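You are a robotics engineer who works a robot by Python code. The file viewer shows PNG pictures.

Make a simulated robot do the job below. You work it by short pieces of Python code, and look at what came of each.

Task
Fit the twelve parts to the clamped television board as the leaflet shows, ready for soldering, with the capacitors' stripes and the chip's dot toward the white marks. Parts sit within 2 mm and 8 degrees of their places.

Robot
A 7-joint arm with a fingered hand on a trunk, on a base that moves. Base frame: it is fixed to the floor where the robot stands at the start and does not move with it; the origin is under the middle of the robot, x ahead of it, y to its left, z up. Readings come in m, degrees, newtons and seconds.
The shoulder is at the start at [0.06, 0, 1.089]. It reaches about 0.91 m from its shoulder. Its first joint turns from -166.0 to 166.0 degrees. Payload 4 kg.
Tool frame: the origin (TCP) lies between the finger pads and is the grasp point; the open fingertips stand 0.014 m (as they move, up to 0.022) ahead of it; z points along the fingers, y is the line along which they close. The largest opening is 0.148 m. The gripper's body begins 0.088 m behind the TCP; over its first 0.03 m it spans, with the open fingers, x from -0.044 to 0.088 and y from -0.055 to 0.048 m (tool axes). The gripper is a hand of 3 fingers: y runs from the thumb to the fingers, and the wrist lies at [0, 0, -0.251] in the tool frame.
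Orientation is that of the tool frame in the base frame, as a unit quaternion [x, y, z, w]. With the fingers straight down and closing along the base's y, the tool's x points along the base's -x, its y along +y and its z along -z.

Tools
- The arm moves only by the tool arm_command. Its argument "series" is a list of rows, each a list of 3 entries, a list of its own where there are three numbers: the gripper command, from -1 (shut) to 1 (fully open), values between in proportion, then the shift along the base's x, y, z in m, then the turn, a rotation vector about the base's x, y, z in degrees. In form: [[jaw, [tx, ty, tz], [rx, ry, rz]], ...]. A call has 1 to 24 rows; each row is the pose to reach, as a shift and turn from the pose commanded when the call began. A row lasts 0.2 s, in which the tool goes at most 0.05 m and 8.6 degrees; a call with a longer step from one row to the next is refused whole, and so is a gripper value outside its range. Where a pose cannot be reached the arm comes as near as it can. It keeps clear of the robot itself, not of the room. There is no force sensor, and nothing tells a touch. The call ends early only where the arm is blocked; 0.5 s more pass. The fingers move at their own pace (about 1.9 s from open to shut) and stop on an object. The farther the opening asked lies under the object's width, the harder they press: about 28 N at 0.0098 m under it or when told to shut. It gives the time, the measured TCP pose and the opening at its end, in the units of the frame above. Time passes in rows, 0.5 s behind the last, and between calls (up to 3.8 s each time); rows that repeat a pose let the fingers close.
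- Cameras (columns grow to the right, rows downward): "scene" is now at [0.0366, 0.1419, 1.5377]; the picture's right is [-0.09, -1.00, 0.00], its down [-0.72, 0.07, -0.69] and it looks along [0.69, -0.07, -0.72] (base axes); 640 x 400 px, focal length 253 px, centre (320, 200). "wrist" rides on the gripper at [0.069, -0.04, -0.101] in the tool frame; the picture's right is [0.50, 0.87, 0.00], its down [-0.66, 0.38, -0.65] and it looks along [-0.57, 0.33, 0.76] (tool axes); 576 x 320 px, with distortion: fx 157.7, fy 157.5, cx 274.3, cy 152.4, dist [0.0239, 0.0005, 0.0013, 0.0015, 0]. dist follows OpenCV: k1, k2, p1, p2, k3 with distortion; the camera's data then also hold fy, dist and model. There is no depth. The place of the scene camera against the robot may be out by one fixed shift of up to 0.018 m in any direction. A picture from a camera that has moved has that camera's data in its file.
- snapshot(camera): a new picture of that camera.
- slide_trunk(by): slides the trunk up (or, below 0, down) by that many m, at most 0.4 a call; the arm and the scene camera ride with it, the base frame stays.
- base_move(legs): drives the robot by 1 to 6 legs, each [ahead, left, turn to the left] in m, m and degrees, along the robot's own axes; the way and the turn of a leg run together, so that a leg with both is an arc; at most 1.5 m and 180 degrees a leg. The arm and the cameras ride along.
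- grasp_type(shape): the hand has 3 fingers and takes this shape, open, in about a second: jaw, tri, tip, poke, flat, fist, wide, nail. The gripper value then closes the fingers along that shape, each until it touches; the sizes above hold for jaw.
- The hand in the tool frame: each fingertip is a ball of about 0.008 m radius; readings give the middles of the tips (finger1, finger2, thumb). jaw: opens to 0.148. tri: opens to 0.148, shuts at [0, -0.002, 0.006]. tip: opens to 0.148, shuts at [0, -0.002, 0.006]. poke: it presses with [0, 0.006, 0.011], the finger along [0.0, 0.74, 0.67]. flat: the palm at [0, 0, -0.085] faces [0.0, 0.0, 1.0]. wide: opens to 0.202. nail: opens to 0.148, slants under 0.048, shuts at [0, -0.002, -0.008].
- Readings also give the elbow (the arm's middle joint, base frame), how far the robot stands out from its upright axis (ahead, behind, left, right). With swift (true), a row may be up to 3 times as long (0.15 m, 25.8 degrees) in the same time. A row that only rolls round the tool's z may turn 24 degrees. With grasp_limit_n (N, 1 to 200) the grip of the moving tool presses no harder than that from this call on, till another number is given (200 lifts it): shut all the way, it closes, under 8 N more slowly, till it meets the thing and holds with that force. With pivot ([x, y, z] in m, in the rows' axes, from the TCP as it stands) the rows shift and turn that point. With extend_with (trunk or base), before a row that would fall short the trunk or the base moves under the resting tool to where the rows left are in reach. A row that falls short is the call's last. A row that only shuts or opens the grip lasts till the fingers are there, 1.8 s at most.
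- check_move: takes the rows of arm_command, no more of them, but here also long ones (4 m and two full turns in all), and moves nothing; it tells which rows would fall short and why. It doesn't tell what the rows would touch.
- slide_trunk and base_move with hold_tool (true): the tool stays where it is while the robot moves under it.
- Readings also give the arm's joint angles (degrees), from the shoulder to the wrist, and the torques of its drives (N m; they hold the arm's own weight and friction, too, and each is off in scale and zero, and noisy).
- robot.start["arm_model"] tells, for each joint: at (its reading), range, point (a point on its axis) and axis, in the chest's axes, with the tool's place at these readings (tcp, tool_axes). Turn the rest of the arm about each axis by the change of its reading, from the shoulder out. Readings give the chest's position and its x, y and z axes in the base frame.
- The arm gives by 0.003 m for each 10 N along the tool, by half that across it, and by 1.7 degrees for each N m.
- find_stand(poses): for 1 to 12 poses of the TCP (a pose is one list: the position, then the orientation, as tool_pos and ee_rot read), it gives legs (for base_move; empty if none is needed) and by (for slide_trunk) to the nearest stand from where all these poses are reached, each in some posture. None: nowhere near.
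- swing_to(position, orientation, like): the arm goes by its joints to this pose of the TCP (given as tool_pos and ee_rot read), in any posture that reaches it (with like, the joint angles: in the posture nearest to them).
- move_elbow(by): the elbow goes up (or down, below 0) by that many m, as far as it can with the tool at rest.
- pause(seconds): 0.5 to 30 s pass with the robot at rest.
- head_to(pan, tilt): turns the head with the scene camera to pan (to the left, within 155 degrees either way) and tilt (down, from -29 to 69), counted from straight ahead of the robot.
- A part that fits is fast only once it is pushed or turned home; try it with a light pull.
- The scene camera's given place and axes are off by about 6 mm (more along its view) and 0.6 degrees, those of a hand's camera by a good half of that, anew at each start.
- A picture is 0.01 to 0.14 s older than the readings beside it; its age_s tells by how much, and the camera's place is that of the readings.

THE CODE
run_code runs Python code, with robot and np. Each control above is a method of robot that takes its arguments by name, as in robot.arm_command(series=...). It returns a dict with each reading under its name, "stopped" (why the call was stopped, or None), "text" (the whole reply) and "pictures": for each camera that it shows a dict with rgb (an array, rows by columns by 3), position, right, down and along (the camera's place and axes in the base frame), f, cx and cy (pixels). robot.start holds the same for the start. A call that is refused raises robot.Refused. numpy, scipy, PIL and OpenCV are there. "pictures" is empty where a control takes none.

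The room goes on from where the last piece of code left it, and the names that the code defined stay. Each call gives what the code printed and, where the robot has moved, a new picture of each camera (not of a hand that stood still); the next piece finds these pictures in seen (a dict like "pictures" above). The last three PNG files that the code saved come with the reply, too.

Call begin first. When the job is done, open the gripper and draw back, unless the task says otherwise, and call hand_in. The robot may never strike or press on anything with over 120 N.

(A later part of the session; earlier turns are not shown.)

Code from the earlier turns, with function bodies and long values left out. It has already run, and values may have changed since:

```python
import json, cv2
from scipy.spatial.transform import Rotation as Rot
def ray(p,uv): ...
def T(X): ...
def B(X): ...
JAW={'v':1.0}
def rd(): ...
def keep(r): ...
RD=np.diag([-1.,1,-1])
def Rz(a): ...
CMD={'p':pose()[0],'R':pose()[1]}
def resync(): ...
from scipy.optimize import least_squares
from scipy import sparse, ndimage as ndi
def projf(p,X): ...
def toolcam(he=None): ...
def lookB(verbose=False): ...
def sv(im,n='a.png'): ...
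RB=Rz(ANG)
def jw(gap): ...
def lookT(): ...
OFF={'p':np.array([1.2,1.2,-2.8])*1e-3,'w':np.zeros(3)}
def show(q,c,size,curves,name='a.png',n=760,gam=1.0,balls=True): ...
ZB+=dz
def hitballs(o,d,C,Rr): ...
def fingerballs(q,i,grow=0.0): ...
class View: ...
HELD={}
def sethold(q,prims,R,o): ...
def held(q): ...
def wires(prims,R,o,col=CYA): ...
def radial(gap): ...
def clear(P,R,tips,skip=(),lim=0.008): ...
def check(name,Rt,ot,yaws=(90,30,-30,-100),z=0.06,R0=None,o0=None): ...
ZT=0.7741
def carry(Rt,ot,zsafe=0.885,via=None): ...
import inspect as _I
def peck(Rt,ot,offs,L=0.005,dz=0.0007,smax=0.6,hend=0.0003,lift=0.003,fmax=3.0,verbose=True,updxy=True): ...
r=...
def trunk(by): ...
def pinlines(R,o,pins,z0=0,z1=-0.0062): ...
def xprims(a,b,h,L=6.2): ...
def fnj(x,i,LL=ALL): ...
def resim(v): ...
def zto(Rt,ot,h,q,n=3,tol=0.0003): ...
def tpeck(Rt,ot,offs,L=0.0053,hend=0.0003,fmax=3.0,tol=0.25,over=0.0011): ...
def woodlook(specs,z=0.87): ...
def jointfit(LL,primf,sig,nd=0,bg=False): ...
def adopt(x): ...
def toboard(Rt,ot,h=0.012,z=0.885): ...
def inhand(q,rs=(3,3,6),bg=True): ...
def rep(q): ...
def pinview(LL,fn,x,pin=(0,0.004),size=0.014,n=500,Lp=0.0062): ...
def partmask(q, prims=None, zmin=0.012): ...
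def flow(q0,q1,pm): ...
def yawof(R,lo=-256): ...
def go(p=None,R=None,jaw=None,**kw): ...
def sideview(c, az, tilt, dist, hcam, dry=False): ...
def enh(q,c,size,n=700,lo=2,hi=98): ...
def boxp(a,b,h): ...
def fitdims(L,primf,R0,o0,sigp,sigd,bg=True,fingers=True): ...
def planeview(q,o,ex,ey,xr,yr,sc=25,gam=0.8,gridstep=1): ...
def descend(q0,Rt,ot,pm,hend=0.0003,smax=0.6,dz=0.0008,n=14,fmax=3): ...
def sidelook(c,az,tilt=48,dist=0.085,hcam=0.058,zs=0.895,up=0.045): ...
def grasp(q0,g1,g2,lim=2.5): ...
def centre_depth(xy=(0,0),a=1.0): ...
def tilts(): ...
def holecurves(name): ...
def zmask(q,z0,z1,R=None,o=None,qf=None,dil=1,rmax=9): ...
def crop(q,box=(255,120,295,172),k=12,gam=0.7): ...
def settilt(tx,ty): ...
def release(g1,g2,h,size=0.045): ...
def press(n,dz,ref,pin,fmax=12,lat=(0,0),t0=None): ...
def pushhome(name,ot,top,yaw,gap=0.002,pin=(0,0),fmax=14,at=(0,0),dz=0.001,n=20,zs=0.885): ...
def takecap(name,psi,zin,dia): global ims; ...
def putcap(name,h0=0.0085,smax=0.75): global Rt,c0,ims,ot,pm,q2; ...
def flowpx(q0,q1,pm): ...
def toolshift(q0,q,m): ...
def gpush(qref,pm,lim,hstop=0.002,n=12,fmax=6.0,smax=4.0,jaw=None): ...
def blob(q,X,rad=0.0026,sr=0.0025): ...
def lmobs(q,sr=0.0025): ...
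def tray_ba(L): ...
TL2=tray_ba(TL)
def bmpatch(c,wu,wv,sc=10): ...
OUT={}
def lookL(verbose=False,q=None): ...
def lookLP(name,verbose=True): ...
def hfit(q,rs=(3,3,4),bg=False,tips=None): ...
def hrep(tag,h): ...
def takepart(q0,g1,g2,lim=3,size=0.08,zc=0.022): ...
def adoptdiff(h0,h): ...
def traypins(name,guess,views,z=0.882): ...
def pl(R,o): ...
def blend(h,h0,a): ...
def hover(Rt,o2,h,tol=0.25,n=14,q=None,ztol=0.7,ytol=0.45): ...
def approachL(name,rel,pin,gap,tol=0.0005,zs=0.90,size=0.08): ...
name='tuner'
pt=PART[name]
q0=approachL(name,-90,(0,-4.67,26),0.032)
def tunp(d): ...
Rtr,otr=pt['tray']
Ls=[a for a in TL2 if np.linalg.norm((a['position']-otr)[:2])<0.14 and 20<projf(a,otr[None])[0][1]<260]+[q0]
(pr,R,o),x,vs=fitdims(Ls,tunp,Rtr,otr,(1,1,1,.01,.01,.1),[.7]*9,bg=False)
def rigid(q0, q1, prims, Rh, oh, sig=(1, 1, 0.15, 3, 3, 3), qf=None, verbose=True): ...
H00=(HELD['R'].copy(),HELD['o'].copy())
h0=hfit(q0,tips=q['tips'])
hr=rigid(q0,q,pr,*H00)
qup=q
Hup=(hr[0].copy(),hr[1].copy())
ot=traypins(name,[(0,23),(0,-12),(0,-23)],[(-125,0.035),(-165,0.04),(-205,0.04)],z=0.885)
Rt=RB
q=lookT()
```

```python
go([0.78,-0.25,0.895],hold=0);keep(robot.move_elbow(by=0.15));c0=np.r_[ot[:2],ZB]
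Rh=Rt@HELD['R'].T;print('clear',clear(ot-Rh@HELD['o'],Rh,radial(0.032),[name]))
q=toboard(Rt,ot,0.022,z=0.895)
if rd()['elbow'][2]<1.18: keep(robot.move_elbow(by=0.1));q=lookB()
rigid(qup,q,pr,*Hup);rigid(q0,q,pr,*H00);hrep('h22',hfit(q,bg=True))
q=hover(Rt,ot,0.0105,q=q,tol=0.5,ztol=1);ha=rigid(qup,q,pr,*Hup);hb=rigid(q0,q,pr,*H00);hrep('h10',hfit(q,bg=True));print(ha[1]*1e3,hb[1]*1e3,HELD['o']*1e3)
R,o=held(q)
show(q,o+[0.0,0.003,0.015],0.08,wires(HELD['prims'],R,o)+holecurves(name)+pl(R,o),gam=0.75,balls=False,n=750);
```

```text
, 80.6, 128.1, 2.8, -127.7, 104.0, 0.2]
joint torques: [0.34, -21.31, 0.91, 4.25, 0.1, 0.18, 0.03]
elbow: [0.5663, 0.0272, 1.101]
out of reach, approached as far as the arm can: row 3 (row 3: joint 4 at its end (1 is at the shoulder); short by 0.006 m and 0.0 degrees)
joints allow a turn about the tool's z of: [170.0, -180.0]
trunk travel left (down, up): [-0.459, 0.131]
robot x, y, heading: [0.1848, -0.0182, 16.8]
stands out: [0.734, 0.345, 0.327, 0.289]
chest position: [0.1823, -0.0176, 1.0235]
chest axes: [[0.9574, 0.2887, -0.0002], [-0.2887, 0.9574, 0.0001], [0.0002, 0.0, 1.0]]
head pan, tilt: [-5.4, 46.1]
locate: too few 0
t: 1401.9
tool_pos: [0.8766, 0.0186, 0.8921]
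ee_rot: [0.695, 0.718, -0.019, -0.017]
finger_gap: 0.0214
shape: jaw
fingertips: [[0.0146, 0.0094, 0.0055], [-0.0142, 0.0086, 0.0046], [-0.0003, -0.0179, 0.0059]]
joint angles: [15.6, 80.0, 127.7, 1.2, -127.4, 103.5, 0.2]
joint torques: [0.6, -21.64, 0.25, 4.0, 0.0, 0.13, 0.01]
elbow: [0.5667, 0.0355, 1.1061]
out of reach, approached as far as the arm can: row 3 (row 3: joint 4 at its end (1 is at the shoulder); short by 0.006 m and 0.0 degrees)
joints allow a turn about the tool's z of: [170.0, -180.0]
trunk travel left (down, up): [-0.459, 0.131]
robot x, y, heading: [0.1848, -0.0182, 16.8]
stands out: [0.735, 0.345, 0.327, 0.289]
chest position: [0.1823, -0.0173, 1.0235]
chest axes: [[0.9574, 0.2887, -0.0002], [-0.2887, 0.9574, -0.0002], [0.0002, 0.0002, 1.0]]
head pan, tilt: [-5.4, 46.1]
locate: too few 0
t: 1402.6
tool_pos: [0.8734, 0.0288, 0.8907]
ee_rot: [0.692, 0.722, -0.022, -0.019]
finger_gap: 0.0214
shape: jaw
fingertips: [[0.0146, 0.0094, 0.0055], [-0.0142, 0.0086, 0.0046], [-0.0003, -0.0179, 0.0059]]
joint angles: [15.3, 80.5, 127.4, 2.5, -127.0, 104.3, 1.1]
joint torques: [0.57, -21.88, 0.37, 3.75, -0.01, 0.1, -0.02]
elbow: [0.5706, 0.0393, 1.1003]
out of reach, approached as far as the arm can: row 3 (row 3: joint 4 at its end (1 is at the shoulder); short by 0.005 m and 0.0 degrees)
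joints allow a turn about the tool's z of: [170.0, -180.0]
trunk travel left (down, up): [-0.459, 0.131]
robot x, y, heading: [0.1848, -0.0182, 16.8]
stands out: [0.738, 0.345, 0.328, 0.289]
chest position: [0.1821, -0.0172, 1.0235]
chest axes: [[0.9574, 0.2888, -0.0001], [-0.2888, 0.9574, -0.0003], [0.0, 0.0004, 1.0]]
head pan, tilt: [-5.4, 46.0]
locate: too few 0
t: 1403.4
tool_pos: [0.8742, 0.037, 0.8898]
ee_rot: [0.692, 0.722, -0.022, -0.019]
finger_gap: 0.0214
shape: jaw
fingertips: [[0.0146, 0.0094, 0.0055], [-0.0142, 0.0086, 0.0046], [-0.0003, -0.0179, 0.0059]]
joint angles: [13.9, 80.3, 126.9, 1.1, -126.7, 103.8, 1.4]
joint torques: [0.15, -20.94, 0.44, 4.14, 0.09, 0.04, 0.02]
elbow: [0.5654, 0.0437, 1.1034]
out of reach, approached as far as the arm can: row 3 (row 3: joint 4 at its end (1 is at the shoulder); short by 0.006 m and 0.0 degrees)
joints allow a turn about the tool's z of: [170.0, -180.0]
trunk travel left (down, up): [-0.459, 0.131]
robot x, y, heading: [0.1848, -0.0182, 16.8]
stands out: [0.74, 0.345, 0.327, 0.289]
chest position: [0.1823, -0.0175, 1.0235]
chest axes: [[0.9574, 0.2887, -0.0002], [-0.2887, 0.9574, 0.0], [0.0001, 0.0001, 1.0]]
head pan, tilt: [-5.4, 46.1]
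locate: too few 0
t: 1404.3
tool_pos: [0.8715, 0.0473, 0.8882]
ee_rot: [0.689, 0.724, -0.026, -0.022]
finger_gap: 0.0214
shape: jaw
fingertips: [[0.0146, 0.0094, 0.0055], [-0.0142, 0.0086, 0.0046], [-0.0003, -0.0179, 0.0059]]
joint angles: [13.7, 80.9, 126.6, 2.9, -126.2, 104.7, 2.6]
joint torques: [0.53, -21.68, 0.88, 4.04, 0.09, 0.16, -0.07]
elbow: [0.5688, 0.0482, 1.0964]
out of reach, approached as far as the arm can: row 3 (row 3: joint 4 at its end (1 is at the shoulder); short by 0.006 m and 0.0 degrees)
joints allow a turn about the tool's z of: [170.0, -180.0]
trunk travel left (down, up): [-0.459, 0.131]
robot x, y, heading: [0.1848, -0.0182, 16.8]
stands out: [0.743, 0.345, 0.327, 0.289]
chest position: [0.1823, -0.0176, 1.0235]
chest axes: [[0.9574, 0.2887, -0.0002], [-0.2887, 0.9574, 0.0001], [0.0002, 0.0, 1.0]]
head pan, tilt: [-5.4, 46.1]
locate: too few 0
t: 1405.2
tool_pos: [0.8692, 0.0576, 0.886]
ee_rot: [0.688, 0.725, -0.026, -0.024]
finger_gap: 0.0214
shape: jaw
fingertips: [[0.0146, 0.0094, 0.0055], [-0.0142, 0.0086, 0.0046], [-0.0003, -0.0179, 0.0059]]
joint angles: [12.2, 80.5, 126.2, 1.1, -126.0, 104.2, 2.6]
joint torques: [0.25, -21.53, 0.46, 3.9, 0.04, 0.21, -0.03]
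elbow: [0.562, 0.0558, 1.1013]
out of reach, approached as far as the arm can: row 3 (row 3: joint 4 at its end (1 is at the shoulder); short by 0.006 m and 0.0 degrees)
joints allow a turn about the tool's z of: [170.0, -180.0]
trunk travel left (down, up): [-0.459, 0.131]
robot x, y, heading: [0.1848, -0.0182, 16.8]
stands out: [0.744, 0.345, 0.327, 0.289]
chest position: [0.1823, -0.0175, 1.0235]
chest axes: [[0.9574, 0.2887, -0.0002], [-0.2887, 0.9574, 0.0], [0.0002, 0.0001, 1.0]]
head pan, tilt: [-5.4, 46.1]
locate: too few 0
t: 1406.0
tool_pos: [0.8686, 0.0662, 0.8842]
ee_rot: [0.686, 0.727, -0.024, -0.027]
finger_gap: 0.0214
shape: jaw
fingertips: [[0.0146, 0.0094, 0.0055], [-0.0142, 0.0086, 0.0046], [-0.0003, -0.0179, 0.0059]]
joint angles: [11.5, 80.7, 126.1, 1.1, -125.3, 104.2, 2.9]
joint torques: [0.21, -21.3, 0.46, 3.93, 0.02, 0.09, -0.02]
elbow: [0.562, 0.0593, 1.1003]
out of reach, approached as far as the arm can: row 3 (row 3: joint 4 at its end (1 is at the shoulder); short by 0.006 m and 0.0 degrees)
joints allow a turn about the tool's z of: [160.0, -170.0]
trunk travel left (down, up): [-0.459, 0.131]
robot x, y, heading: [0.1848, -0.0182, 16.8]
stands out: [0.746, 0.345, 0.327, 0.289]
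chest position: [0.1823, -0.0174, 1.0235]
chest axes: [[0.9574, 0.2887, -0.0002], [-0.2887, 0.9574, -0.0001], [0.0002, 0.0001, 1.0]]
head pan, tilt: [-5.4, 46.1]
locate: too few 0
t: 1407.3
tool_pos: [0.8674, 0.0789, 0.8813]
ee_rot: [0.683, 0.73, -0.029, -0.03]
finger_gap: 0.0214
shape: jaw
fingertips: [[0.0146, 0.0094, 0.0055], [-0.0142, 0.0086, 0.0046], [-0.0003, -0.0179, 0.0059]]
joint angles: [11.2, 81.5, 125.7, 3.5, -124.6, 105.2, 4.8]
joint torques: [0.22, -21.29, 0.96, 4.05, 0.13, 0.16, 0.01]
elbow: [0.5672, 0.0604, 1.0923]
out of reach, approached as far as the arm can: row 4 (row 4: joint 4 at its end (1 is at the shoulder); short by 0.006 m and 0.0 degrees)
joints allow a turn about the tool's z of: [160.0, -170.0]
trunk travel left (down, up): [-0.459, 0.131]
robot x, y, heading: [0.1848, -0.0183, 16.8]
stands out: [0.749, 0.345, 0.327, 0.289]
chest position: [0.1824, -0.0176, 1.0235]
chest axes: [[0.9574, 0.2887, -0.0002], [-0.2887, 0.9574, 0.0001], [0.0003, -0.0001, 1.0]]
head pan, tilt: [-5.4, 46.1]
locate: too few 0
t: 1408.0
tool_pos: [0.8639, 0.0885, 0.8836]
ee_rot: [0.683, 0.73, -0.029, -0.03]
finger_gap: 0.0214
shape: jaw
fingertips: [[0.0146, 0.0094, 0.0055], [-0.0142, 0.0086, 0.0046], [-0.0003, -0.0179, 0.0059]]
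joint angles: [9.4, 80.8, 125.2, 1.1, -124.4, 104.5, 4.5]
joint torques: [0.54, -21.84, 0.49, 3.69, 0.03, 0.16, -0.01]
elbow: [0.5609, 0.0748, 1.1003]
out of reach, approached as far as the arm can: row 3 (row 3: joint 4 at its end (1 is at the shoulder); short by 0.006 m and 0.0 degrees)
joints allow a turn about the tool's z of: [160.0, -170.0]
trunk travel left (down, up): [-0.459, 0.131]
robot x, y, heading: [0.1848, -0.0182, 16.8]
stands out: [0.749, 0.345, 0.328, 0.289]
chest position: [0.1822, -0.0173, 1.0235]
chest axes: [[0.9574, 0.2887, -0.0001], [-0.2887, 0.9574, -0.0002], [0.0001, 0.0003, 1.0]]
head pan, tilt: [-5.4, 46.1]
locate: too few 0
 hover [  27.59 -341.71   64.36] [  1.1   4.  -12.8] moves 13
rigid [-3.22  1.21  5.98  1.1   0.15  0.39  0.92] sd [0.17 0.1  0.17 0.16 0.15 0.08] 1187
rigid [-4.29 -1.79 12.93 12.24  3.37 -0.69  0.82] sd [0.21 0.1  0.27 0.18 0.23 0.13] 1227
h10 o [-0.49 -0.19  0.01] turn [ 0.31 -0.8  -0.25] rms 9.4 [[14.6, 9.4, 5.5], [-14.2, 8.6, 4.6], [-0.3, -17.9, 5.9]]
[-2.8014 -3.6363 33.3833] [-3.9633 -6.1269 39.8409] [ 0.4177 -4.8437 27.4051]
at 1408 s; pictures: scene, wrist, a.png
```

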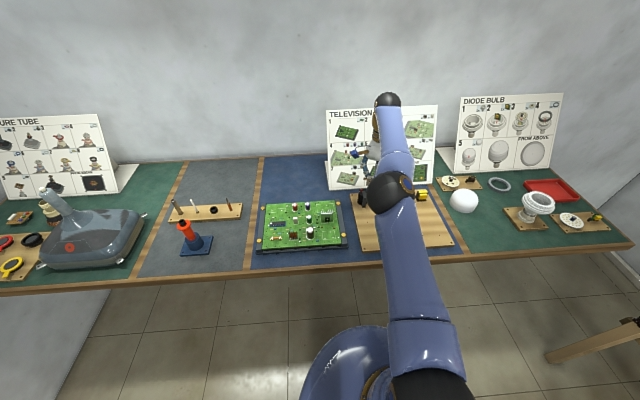

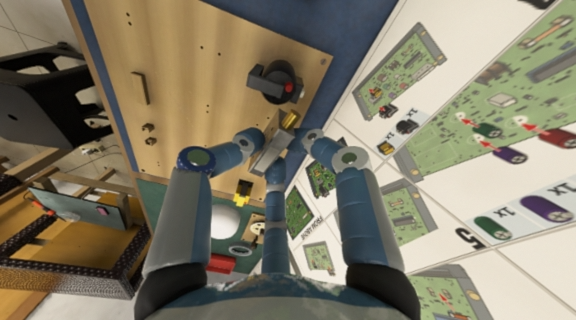

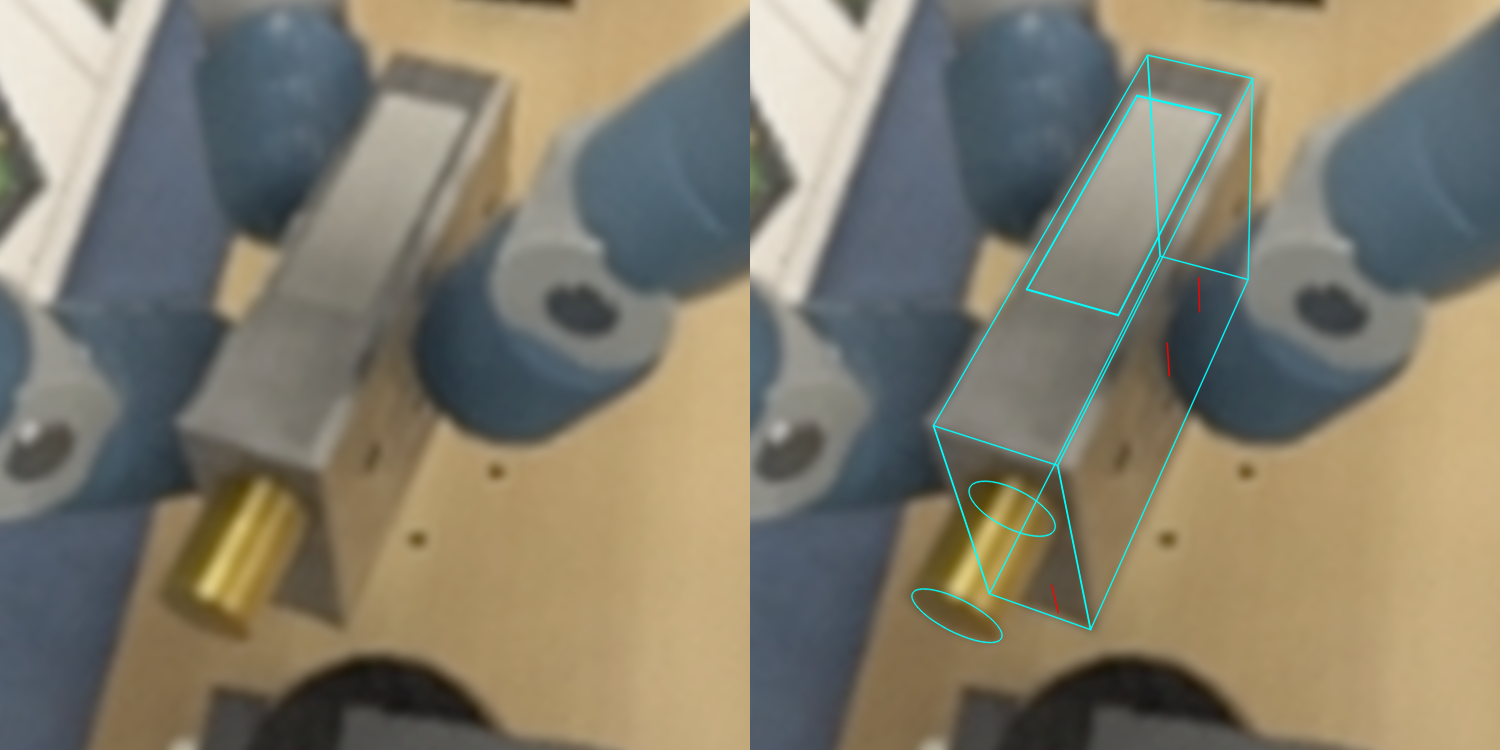

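```python
_gow=go
def go(*a,**k):
    r=_gow(*a,**k)
    if r.get('stopped') or 'short' in r['text']: raise RuntimeError('move fell short')
    return r
trunk(0.09);resync();print(CMD['p'],rd()['joint angles'])
tgt=CMD['p']+[-0.025,0,0.0];Rw=Rz(-90)@RD
Rb=np.column_stack([B(Rw[:,i]) for i in range(3)]);print(B(CMD['p']),rd()['tool_pos'])
r=keep(robot.swing_to(position=[float(v) for v in B(tgt)],orientation=[float(v) for v in Rot.from_matrix(Rb).as_quat()],like=[9,68,0,30,0,82,12]));resync()
print(r['text']);q=lookT();hrep('after swing',hfit(q))
```

```text
[ 0.8536 -0.1624  0.9716] [9.7, 80.9, 124.1, 1.9, -123.1, 104.8, 4.9]
[0.8644 0.0882 0.9716] [0.8644, 0.0882, 0.9716]
Traceback (most recent call last):
  File "code170", line 9, in <module>
    r=keep(robot.swing_to(position=[float(v) for v in B(tgt)],orientation=[float(v) for v in Rot.from_matrix(Rb).as_quat()],like=[9,68,0,30,0,82,12]));resync()
           ~~~~~~~~~~~~~~^^^^^^^^^^^^^^^^^^^^^^^^^^^^^^^^^^^^^^^^^^^^^^^^^^^^^^^^^^^^^^^^^^^^^^^^^^^^^^^^^^^^^^^^^^^^^^^^^^^^^^^^^^^^^^^^^^^^^^^^^^^^
Refused: it found no way there; nothing moved
at 1410 s; pictures: scene, wrist
```

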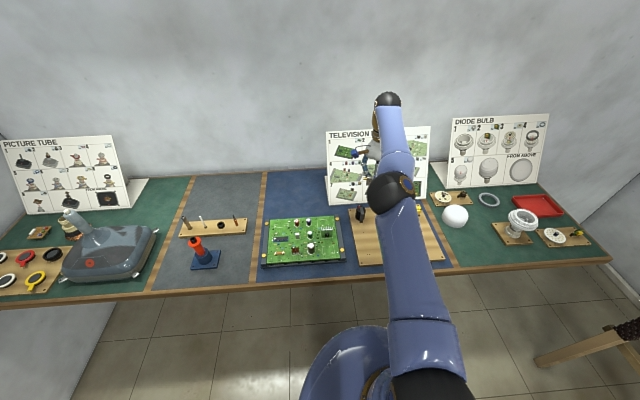

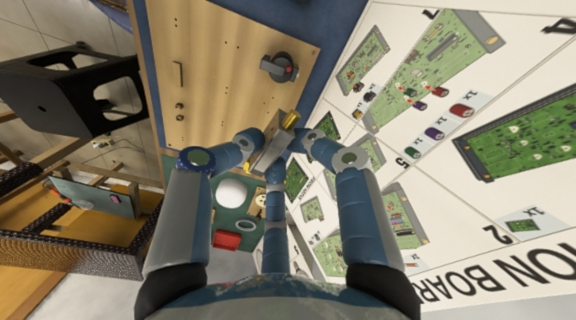

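```python
for d_ in[(-0.01,0,0),(-0.05,0,0),(-0.1,0,-0.02),(-0.05,0,-0.05)]:
    r=robot.check_move(series=[[JAW['v'],[float(v) for v in B(np.array(d_))],[0,0,0]]]);print(d_,r['text'][:500],'\n')
print(robot.start['arm_model'])
```

```text
(-0.01, 0, 0) would fall short: row 1 (row 1: joint 4 at its end (1 is at the shoulder); short by 0.01 m and 0.0 degrees; another posture of the arm reaches the last pose; with extend_with the robot looks for a place from which the rows are in reach)
fingertips at the last pose, as now bent (base frame): [[0.861, 0.101, 0.967], [0.862, 0.072, 0.967], [0.835, 0.085, 0.968]] 

(-0.05, 0, 0) would fall short: row 1 (row 1: joint 4 at its end (1 is at the shoulder); short by 0.05 m and 0.0 degrees; another posture of the arm reaches the last pose; with extend_with the robot looks for a place from which the rows are in reach)
fingertips at the last pose, as now bent (base frame): [[0.823, 0.09, 0.967], [0.824, 0.061, 0.967], [0.797, 0.073, 0.968]] 

(-0.1, 0, -0.02) would fall short: row 1 (row 1: joint 4 at its end (1 is at the shoulder); short by 0.101 m and 0.0 degrees; another posture of the arm reaches the last pose; with extend_with the robot looks for a place from which the rows are in reach)
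fingertips at the last pose, as now bent (base frame): [[0.775, 0.076, 0.947], [0.776, 0.047, 0.947], [0.749, 0.059, 0.948]] 

(-0.05, 0, -0.05) would fall short: row 1 (row 1: joint 4 at its end (1 is at the shoulder); short by 0.069 m and 0.0 degrees; another posture of the arm reaches the last pose; with extend_with the robot looks for a place from which the rows are in reach)
fingertips at the last pose, as now bent (base frame): [[0.823, 0.09, 0.917], [0.824, 0.061, 0.917], [0.797, 0.073, 0.918]] 

{'at': [40.13, -6.79, 0.33, 125.81, 0.03, 60.97, -129.82], 'range': [[-164.0, 164.0], [-84.0, 118.0], [-147.0, 147.0], [2.0, 147.0], [-164.0, 164.0], [-115.0, 115.0], [-172.0, 172.0]], 'point': [[0.06, 0.0, -0.1617], [0.06, 0.0, 0.0002], [0.0509, 0.0077, 0.1005], [0.0575, 0.0024, 0.3388], [0.1406, -0.0669, 0.3205], [0.2883, -0.19, 0.2137], [0.2882, -0.19, 0.1437]], 'axis': [[0.0, 0.0, -1.0], [0.6446, 0.7645, 0.0], [-0.0904, 0.0762, 0.993], [0.6401, 0.7683, -0.0007], [0.6715, -0.56, -0.4852], [0.6404, 0.7681, -0.0002], [-0.0001, -0.0001, -1.0]], 'slides': [False, False, False, False, False, False, False], 'tcp': [0.2882, -0.1901, -0.0369], 'tool_axes': [[-1.0, 0.0, 0.0001], [0.0, 1.0, -0.0001], [-0.0001, -0.0001, -1.0]]}
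at 1410 s; pictures: scene, wrist
```

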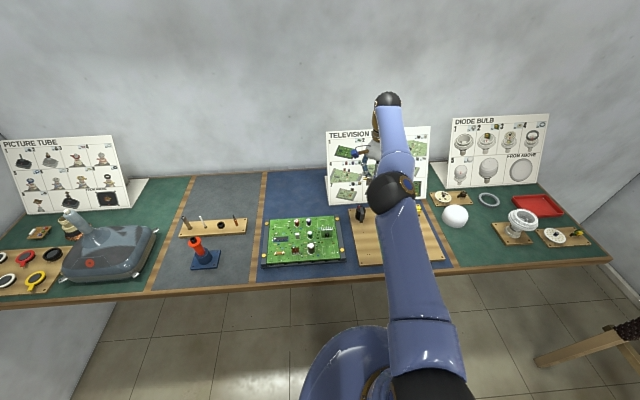

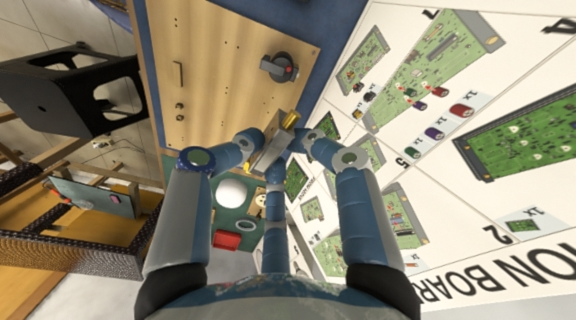

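```python
AM=robot.start['arm_model']
def fk(j):
    P=np.array(AM['tcp'],float);Rr=np.array(AM['tool_axes'],float).T;pts=np.array(AM['point'],float);axs=np.array(AM['axis'],float)
    for i in range(6,-1,-1):
        M=Rot.from_rotvec(axs[i]/np.linalg.norm(axs[i])*np.radians(j[i]-AM['at'][i])).as_matrix();P=pts[i]+M@(P-pts[i]);Rr=M@Rr
    C=np.array(rd()['chest axes']).T;return np.array(rd()['chest position'])+C@P,C@Rr
j0=np.array(rd()['joint angles']);P,Rr=fk(j0);print(P,rd()['tool_pos'],Rot.from_matrix(Rr).as_quat(),rd()['ee_rot'])
def ik(Pw,Rw,j,fix):
    Pb=B(np.array(Pw));Rb=np.column_stack([B(Rw[:,i]) for i in range(3)])
    def f(x):
        P,Rr=fk(x);return np.r_[(P-Pb)*100,Rot.from_matrix(Rr@Rb.T).as_rotvec()*20,[(x[k]-v)*0.1 for k,v in fix.items()]]
    s=least_squares(f,j);return s.x,np.abs(s.fun).max()
def path(a,b): 
    W=[T(fk(a+(b-a)*t)[0]) for t in np.linspace(0,1,11)];tl=[np.degrees(np.arccos(-fk(a+(b-a)*t)[1][2,2])) for t in np.linspace(0,1,11)];return np.min(W,0).round(3),np.max(W,0).round(3),round(max(tl))
for du,j3,g in[(-0.03,124,[-5,85,124,50,-120,100,0]),(-0.03,90,[-10,80,90,50,-90,95,0]),(-0.06,0,[9,60,0,55,0,65,10]),(-0.10,0,[9,55,0,65,0,60,10]),(-0.03,60,[-10,70,60,50,-60,85,0])]:
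    j,e=ik(CMD['p']+[du,0,0],Rz(-90)@RD,np.array(g,float),{2:j3});print(du,j.round(1),round(e,3),path(j0,j))
```

```text
[0.8639 0.0891 0.972 ] [0.8644, 0.0882, 0.9716] [ 0.6818  0.7304 -0.028  -0.0301] [0.682, 0.73, -0.029, -0.031]
code172:14: RuntimeWarning: invalid value encountered in arccos
  W=[T(fk(a+(b-a)*t)[0]) for t in np.linspace(0,1,11)];tl=[np.degrees(np.arccos(-fk(a+(b-a)*t)[1][2,2])) for t in np.linspace(0,1,11)];return np.min(W,0).round(3),np.max(W,0).round(3),round(max(tl))
-0.03 [  32.9   95.5  124.    58.2 -114.5  115.    18.3] 0.0 (array([ 0.824, -0.165,  0.972]), array([ 0.862, -0.161,  0.974]), 5)
-0.03 [ 38.2  78.1  90.   58.2 -79.9  96.2  20.7] 0.0 (array([ 0.824, -0.176,  0.972]), array([ 0.888, -0.161,  1.026]), 7)
-0.06 [ 9.6 44.9  0.  69.8 -0.  65.3 -9.4] 0.0 (array([ 0.794, -0.162,  0.972]), array([ 0.921, -0.013,  1.085]), 17)
-0.1 [ 10.3  37.9   0.   82.4  -0.   59.6 -10.2] 0.0 (array([ 0.754, -0.162,  0.972]), array([0.925, 0.013, 1.108]), 20)
-0.03 [ 34.   63.3  60.   58.2 -51.5  81.8  14.2] 0.0 (array([ 0.824, -0.165,  0.972]), array([ 0.91 , -0.141,  1.069]), 14)
at 1410 s; pictures: none, as the robot has not moved
```

```python
tgt=CMD['p']+[-0.02,0,0];j,e=ik(tgt,Rw,np.array([30,90,115,52,-105,108,15.]),{2:115});print(j.round(1),e,path(j0,j))
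r=keep(robot.swing_to(position=[float(v) for v in B(tgt)],orientation=[float(v) for v in Rot.from_matrix(Rb).as_quat()],like=[float(v) for v in j]));resync()
print(r['text']);q=lookT();hrep('after swing',hfit(q))
```

```text
[  33.1   90.6  115.    53.6 -105.9  109.5   17.9] 9.76927427842611e-09 (array([ 0.834, -0.17 ,  0.972]), array([ 0.868, -0.161,  0.984]), 5)
Traceback (most recent call last):
  File "code173", line 2, in <module>
    r=keep(robot.swing_to(position=[float(v) for v in B(tgt)],orientation=[float(v) for v in Rot.from_matrix(Rb).as_quat()],like=[float(v) for v in j]));resync()
           ~~~~~~~~~~~~~~^^^^^^^^^^^^^^^^^^^^^^^^^^^^^^^^^^^^^^^^^^^^^^^^^^^^^^^^^^^^^^^^^^^^^^^^^^^^^^^^^^^^^^^^^^^^^^^^^^^^^^^^^^^^^^^^^^^^^^^^^^^^^^
Refused: it found no way there; nothing moved
at 1410 s; pictures: scene, wrist
```

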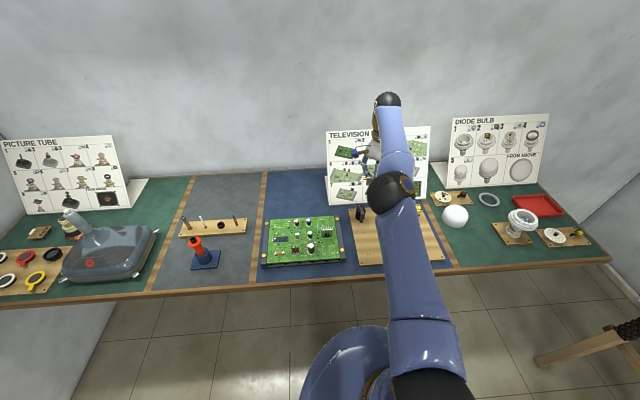

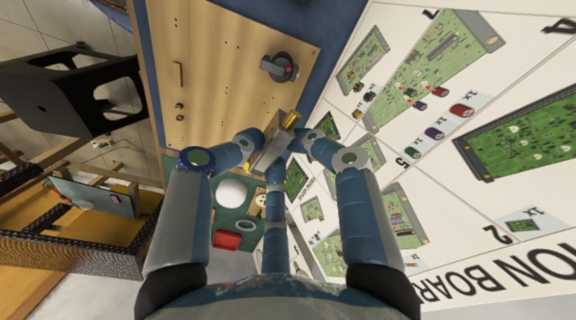

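```python
for j4 in(2,8,14,20,26,32,40): 
    jj=j0.copy();jj[3]=j4;jj[5]=0;jj[4]=0;P,Rr=fk(jj);w=P-Rr[:,2]*0.2506;print(j4,round(np.linalg.norm(w-(np.array(rd()['chest position'])+np.array(rd()['chest axes'])[0]*0.06)),4),end='; ')
go(CMD['p']+[0.004,0,0],hold=3);print(rd()['joint angles'])
j0=np.array(rd()['joint angles']);tgt=CMD['p']+[-0.024,0,0];j,e=ik(tgt,Rw,np.array([30,90,115,52,-105,108,15.]),{2:110});print(j.round(1),path(j0,j))
try:
    r=keep(robot.swing_to(position=[float(v) for v in B(tgt)],orientation=[float(v) for v in Rot.from_matrix(Rb).as_quat()],like=[float(v) for v in j]));resync();print(r['text'])
except robot.Refused as ex: print('refused',ex)
q=lookT();hrep('after',hfit(q))
```

```text
2 0.6613; 8 0.6636; 14 0.6641; 20 0.6627; 26 0.6596; 32 0.6546; 40 0.6452; [14.6, 84.8, 127.0, 14.5, -124.1, 108.5, 10.4]
[  34.3   88.6  110.    54.2 -100.9  107.    18.7] (array([ 0.834, -0.171,  0.972]), array([ 0.866, -0.162,  0.989]), 5)
refused it found no way there; nothing moved
after o [-0.46 -0.63  0.05] turn [ 1.23 -0.73  0.07] rms 10.0 [[14.6, 9.4, 5.5], [-14.2, 8.6, 4.6], [-0.3, -17.9, 5.9]]
at 1411 s; pictures: scene, wrist
```

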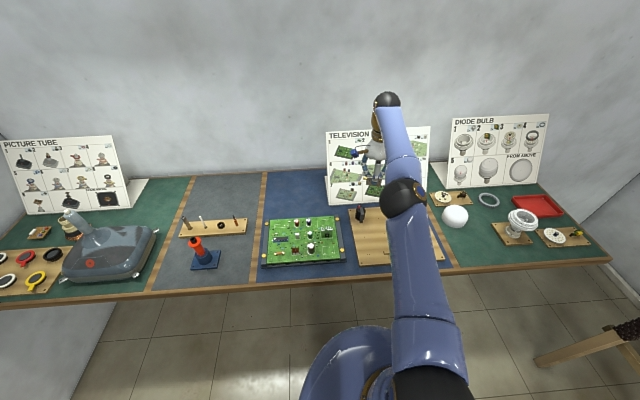

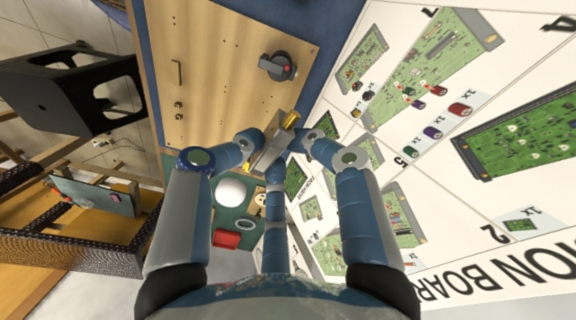

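```python
r=robot.check_move(series=[[JAW['v'],[float(v) for v in B(np.array(d_))],[0,0,0]] for d_ in[(-0.003,0,0),(-0.01,0,0),(-0.03,0,-0.01)]]);print(r['text'][:300])
if 'fall short' not in r['text']:
    go(CMD['p']+[-0.004,0,0],step=0.002,hold=1);print(rd()['joint angles'])
    go(CMD['p']+[-0.026,0,-0.01],step=0.006,hold=2);print(rd()['joint angles'],rd()['elbow'])
    for k in range(3):
        keep(robot.move_elbow(by=0.1));print(rd()['joint angles'],rd()['elbow'],rd()['tool_pos'])
    q=lookT();hrep('after',hfit(q))
```

```text
every row is in reach
fingertips at the last pose, as now bent (base frame): [[0.846, 0.097, 0.957], [0.847, 0.068, 0.957], [0.82, 0.08, 0.958]]
[19.4, 86.9, 122.3, 25.1, -117.3, 110.5, 15.8]
[31.1, 88.4, 110.5, 47.1, -100.8, 110.2, 28.0] [0.5718, -0.0477, 1.1304]
[27.5, 65.6, 52.5, 46.8, -45.0, 87.4, 20.9] [0.5519, -0.029, 1.229] [0.8393, 0.0816, 0.9632]
[17.3, 59.0, 21.0, 46.9, -17.3, 81.3, 10.9] [0.5461, 0.0112, 1.2551] [0.8381, 0.0827, 0.9615]
[17.4, 59.0, 21.1, 46.9, -17.5, 81.3, 10.9] [0.5461, 0.0112, 1.2551] [0.8387, 0.0807, 0.9624]
after o [-0.07 -0.42  0.03] turn [ 0.7  -0.36 -0.13] rms 10.1 [[14.6, 9.4, 5.5], [-14.2, 8.6, 4.6], [-0.3, -17.9, 5.9]]
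at 1416 s; pictures: scene, wrist
```

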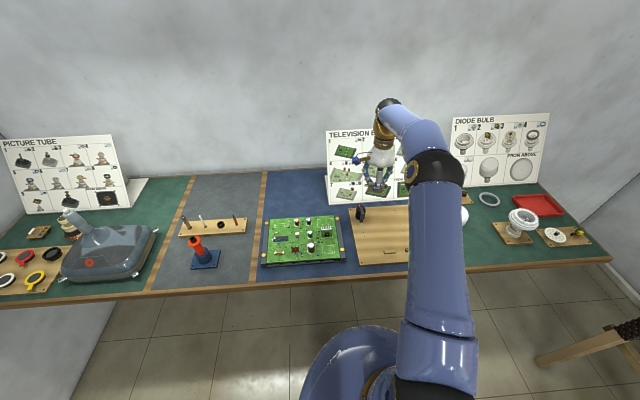

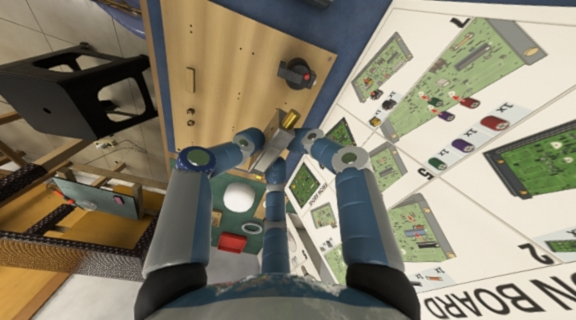

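```python
src=_I.getsource(rigid).replace("return np.r_[((b-x[6]*a)/0.04).ravel(),","z_=((b-x[6]*a)/0.04).ravel();z_=np.sign(z_)*np.sqrt(2*(np.sqrt(1+z_*z_)-1))*0.5\n        return np.r_[z_,").replace("loss='soft_l1',","");exec(src)
resync();OFF['p'][:]=0;OFF['w'][:]=0
go([0.78,-0.12,0.95],Rz(-90)@RD,hold=0);trunk(-0.03);print(rd()['chest position'])
Rh=Rt@HELD['R'].T;print('clear',clear(ot-Rh@HELD['o'],Rh,radial(0.032),[name]))
go([0.78,0.15,0.90],hold=0)
q=toboard(Rt,ot,0.022,z=0.89);print(rd()['joint angles'],q['n'])
rigid(qup,q,pr,*Hup);rigid(q0,q,pr,*H00);hrep('h22',hfit(q,bg=True))
q=hover(Rt,ot,0.0105,q=q,tol=0.5,ztol=1,n=6);ha=rigid(qup,q,pr,*Hup);hb=rigid(q0,q,pr,*H00);hrep('h10',hfit(q,bg=True));print(ha[1]*1e3,hb[1]*1e3,HELD['o']*1e3,q['n'])
R,o=held(q)
show(q,o+[0.0,0.003,0.015],0.08,wires(HELD['prims'],R,o)+holecurves(name)+pl(R,o),gam=0.75,balls=False,n=750);
```

```text
[0.1818, -0.017, 1.0821]
clear {}
  part err mm [ 1.   -0.61 22.74] deg [-0.11 -0.07 -0.02] tq -22.07 tips [[14.6, 9.4, 5.5], [-13.9, 8.0, 4.1], [-0.3, -17.9, 5.9]] t 1422.3
[-16.3, 71.8, 20.7, 37.0, -20.7, 74.2, 29.3] 29
rigid [ 2.45  0.62  0.17 -1.91  4.15 -0.9   0.85] sd [0.2  0.18 0.13 0.32 0.24 0.12] 1187
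rigid [ 1.86  0.16  0.05 -2.96  2.74  0.26  0.87] sd [0.21 0.18 0.13 0.31 0.26 0.12] 1227
h22 o [-0.16  1.06 -0.01] turn [-2.05 -0.19 -0.41] rms 10.0 [[14.6, 9.4, 5.5], [-13.9, 8.0, 4.1], [-0.3, -17.9, 5.9]]
 hover [-0.42 -0.13 10.13] [-0.1  0.   0. ] moves 4
rigid [ 2.71  0.51  0.15 -1.63  4.37 -1.07  0.87] sd [0.19 0.18 0.13 0.32 0.23 0.12] 1187
rigid [ 1.88  0.09  0.06 -2.79  2.73  0.26  0.91] sd [0.2  0.18 0.13 0.32 0.25 0.12] 1227
h10 o [-0.59  0.9  -0.  ] turn [-1.74 -0.8  -0.07] rms 9.3 [[14.6, 9.4, 5.5], [-13.9, 8.0, 4.1], [-0.3, -17.9, 5.9]]
[ 3.1272 -4.3292 27.556 ] [ 2.2093 -4.254  26.9709] [ 0.4177 -4.8437 27.4051] 23
at 1426 s; pictures: scene, wrist, a.png
```

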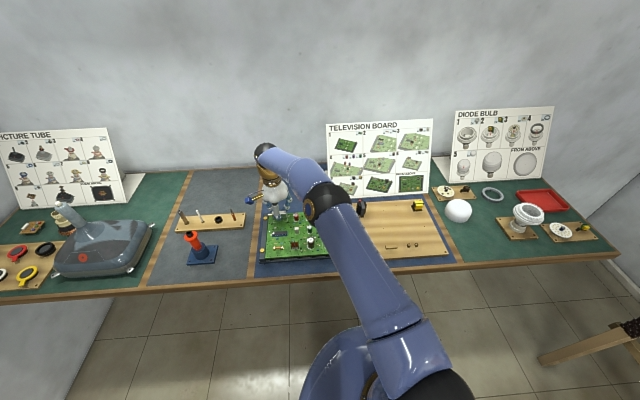

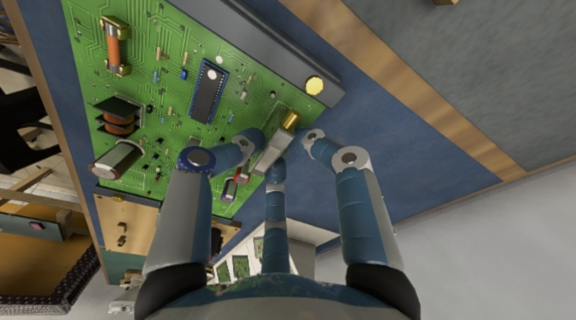

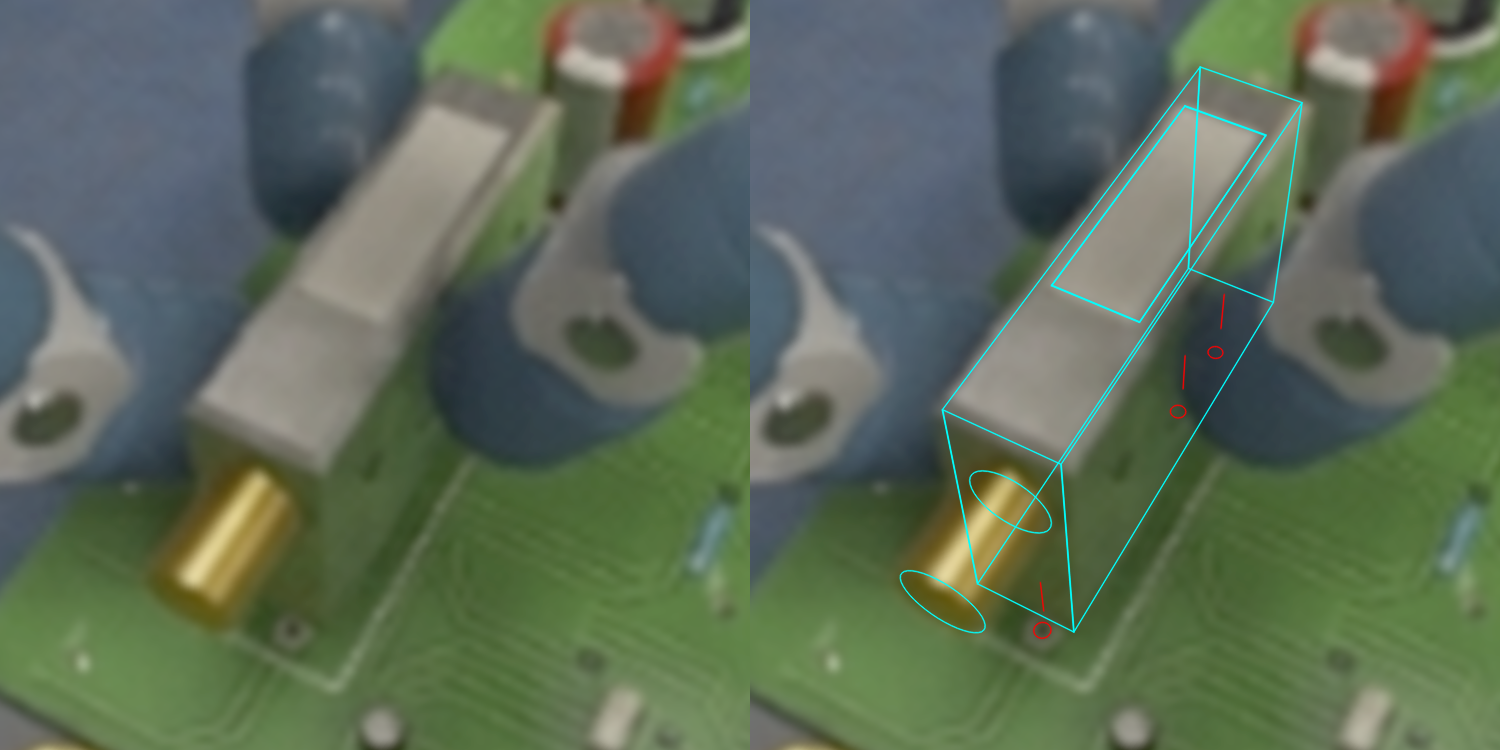

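```python
q=hover(Rt,ot,0.0083,q=q,tol=0.3,ytol=0.35);q2=q;pm=partmask(q2,zmin=0.031)
q=descend(q2,Rt,ot,pm,smax=0.7)
R,o=held(q);o=o+[0,0,q['flow'][0]*1e-3]
show(q,o+[0.0,0.003,0.015],0.08,wires(HELD['prims'],R,o)+holecurves(name),gam=0.75,balls=False,n=750);
```

```text
hover [-0.04  0.06  8.88] [-0.1  0.   0. ] moves 9
   [0.13 0.37 8.21] yaw -0.0 flow [ 0. -0.] dtq 0.1 21
   [0.11 0.39 7.43] yaw -0.0 flow [ 0.   -0.01] dtq -0.3 24
   [0.25 0.6  7.19] yaw -0.0 flow [ 0. -0.] dtq -0.2 17
   [-0.23  0.14  5.94] yaw -0.1 flow [0.03 0.04] dtq -0.5 21
   [-0.32  0.19  5.35] yaw -0.0 flow [0.02 0.04] dtq 0.4 21
   [0.02 0.45 4.12] yaw -0.0 flow [ 0.05 -0.04] dtq -0.1 20
   [0.04 0.56 3.61] yaw -0.0 flow [ 0.05 -0.06] dtq -0.2 20
   [ 0.25 -0.16  2.78] yaw -0.0 flow [ 0.08 -0.06] dtq -0.7 19
   [ 0.35 -0.02  1.2 ] yaw 0.0 flow [ 0.09 -0.06] dtq 0.1 20
   [0.07 0.18 0.48] yaw 0.0 flow [0.32 0.02] dtq 0.2 18
at 1439 s; pictures: scene, wrist, a.png
```

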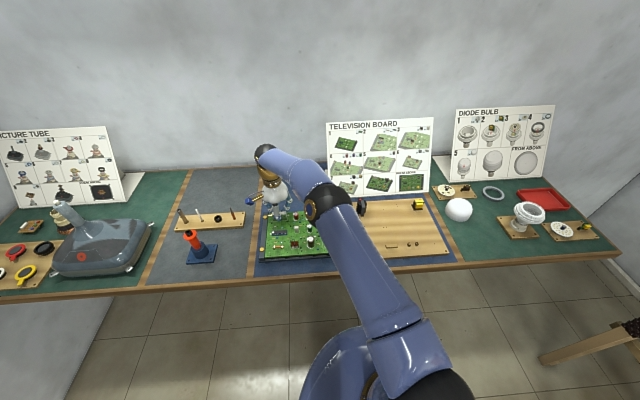

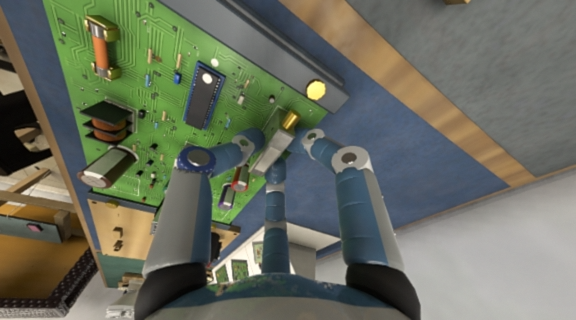

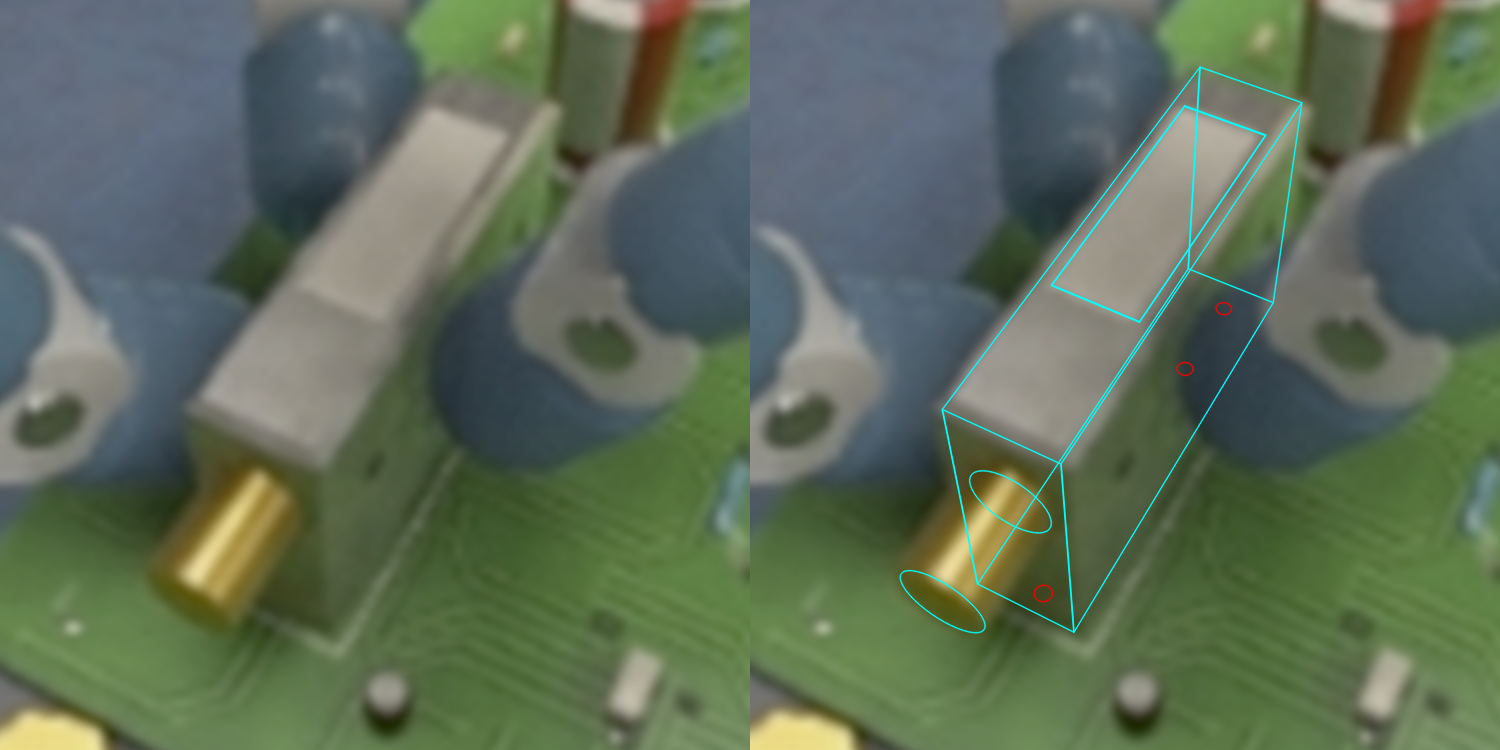

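```python
def setdown(n=3):
    for k in range(n):
        trunk(-0.0007);q=lookB();f_=flow(q2,q,pm);print(((held(q)[1]-ot)*1e3).round(2),f_.round(2),round(q['tq'][1]-q2['tq'][1],1))
        if f_[0]>0.5: break
setdown()
go(jaw=jw(0.034),hold=1,grasp_limit_n=3);go(CMD['p']+[0,0,0.045],step=0.008,hold=0)
pt['R'],pt['o']=Rt,ot.copy()
exec(_I.getsource(pushhome).replace("if rd()['elbow'][2]<1.22: keep(robot.move_elbow(by=0.15))","if rd()['elbow'][2]<1.15 and rd()['joint angles'][3]>40: keep(robot.move_elbow(by=0.1))"))
Lp=pushhome(name,ot,0.033,-90,gap=0.0005,pin=(0,0.004),at=(0,-0.003),fmax=14)
go(jaw=0.6,hold=0);L=check(name,Rt,ot,yaws=(-150,-80,0),z=0.075)
```

```text
[0.19 0.39 0.8 ] [0.27 0.01] 0.5
[0.03 0.3  0.06] [0.93 0.1 ] 1.0
clear {}
  err mm [ 0.63 -1.05 -0.27] deg [ 0.08 -0.04  0.14] n 25 tq -20.92 -5.29
  err mm [ 0.92 -0.01 -0.61] deg [ 0.1  -0.02  0.13] n 29 tq -20.97 -5.41
  err mm [-0.98  0.18 -1.  ] deg [ 0.12 -0.01  0.12] n 27 tq -20.56 -5.52
  err mm [-0.86  0.05 -0.28] deg [-0.42  0.05 -0.39] n 31 tq -20.85 -5.39
  pos [0.33 0.12 3.51] lag [0.9 0.1 0.8] F~ -0.3 n 32
  pos [ 0.41 -0.79  2.3 ] lag [ 0.9 -0.8  0.6] F~ 0.3 n 28
  pos [ 0.55 -0.6   2.2 ] lag [ 1.2 -1.   1.5] F~ 2.3 n 27
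  pos [ 0.17 -0.06  1.82] lag [ 1.  -0.7  2.1] F~ 4.7 n 26
  pos [ 0.48 -0.    1.59] lag [ 1.4 -0.6  2.9] F~ 6.6 n 28
  pos [0.23 0.01 1.74] lag [ 1.1 -0.6  4. ] F~ 7.6 n 29
  pos [0.19 0.09 1.64] lag [ 1.  -0.5  4.9] F~ 9.6 n 26
  pos [0.63 0.14 1.44] lag [ 1.5 -0.5  5.7] F~ 10.4 n 29
  pos [0.45 0.17 1.5 ] lag [ 1.5 -0.4  6.8] F~ 11.2 n 26
  pos [0.47 0.21 1.49] lag [ 1.5 -0.4  7.7] F~ 13.2 n 26
  pos [0.02 0.09 1.46] lag [ 1.2 -0.4  8.7] F~ 16.1 n 30
fit [ 0.19 -0.49 -0.47  0.94 -0.52 -0.63] sd [0.1  0.09 0.07 0.15 0.18 0.1 ] rms 9.16 it 2
tuner offset mm [ 0.19 -0.49  0.03] deg [ 0.9 -0.5 -0.6] [30, 41, 26]
at 1469 s; pictures: scene, wrist, a.png
```

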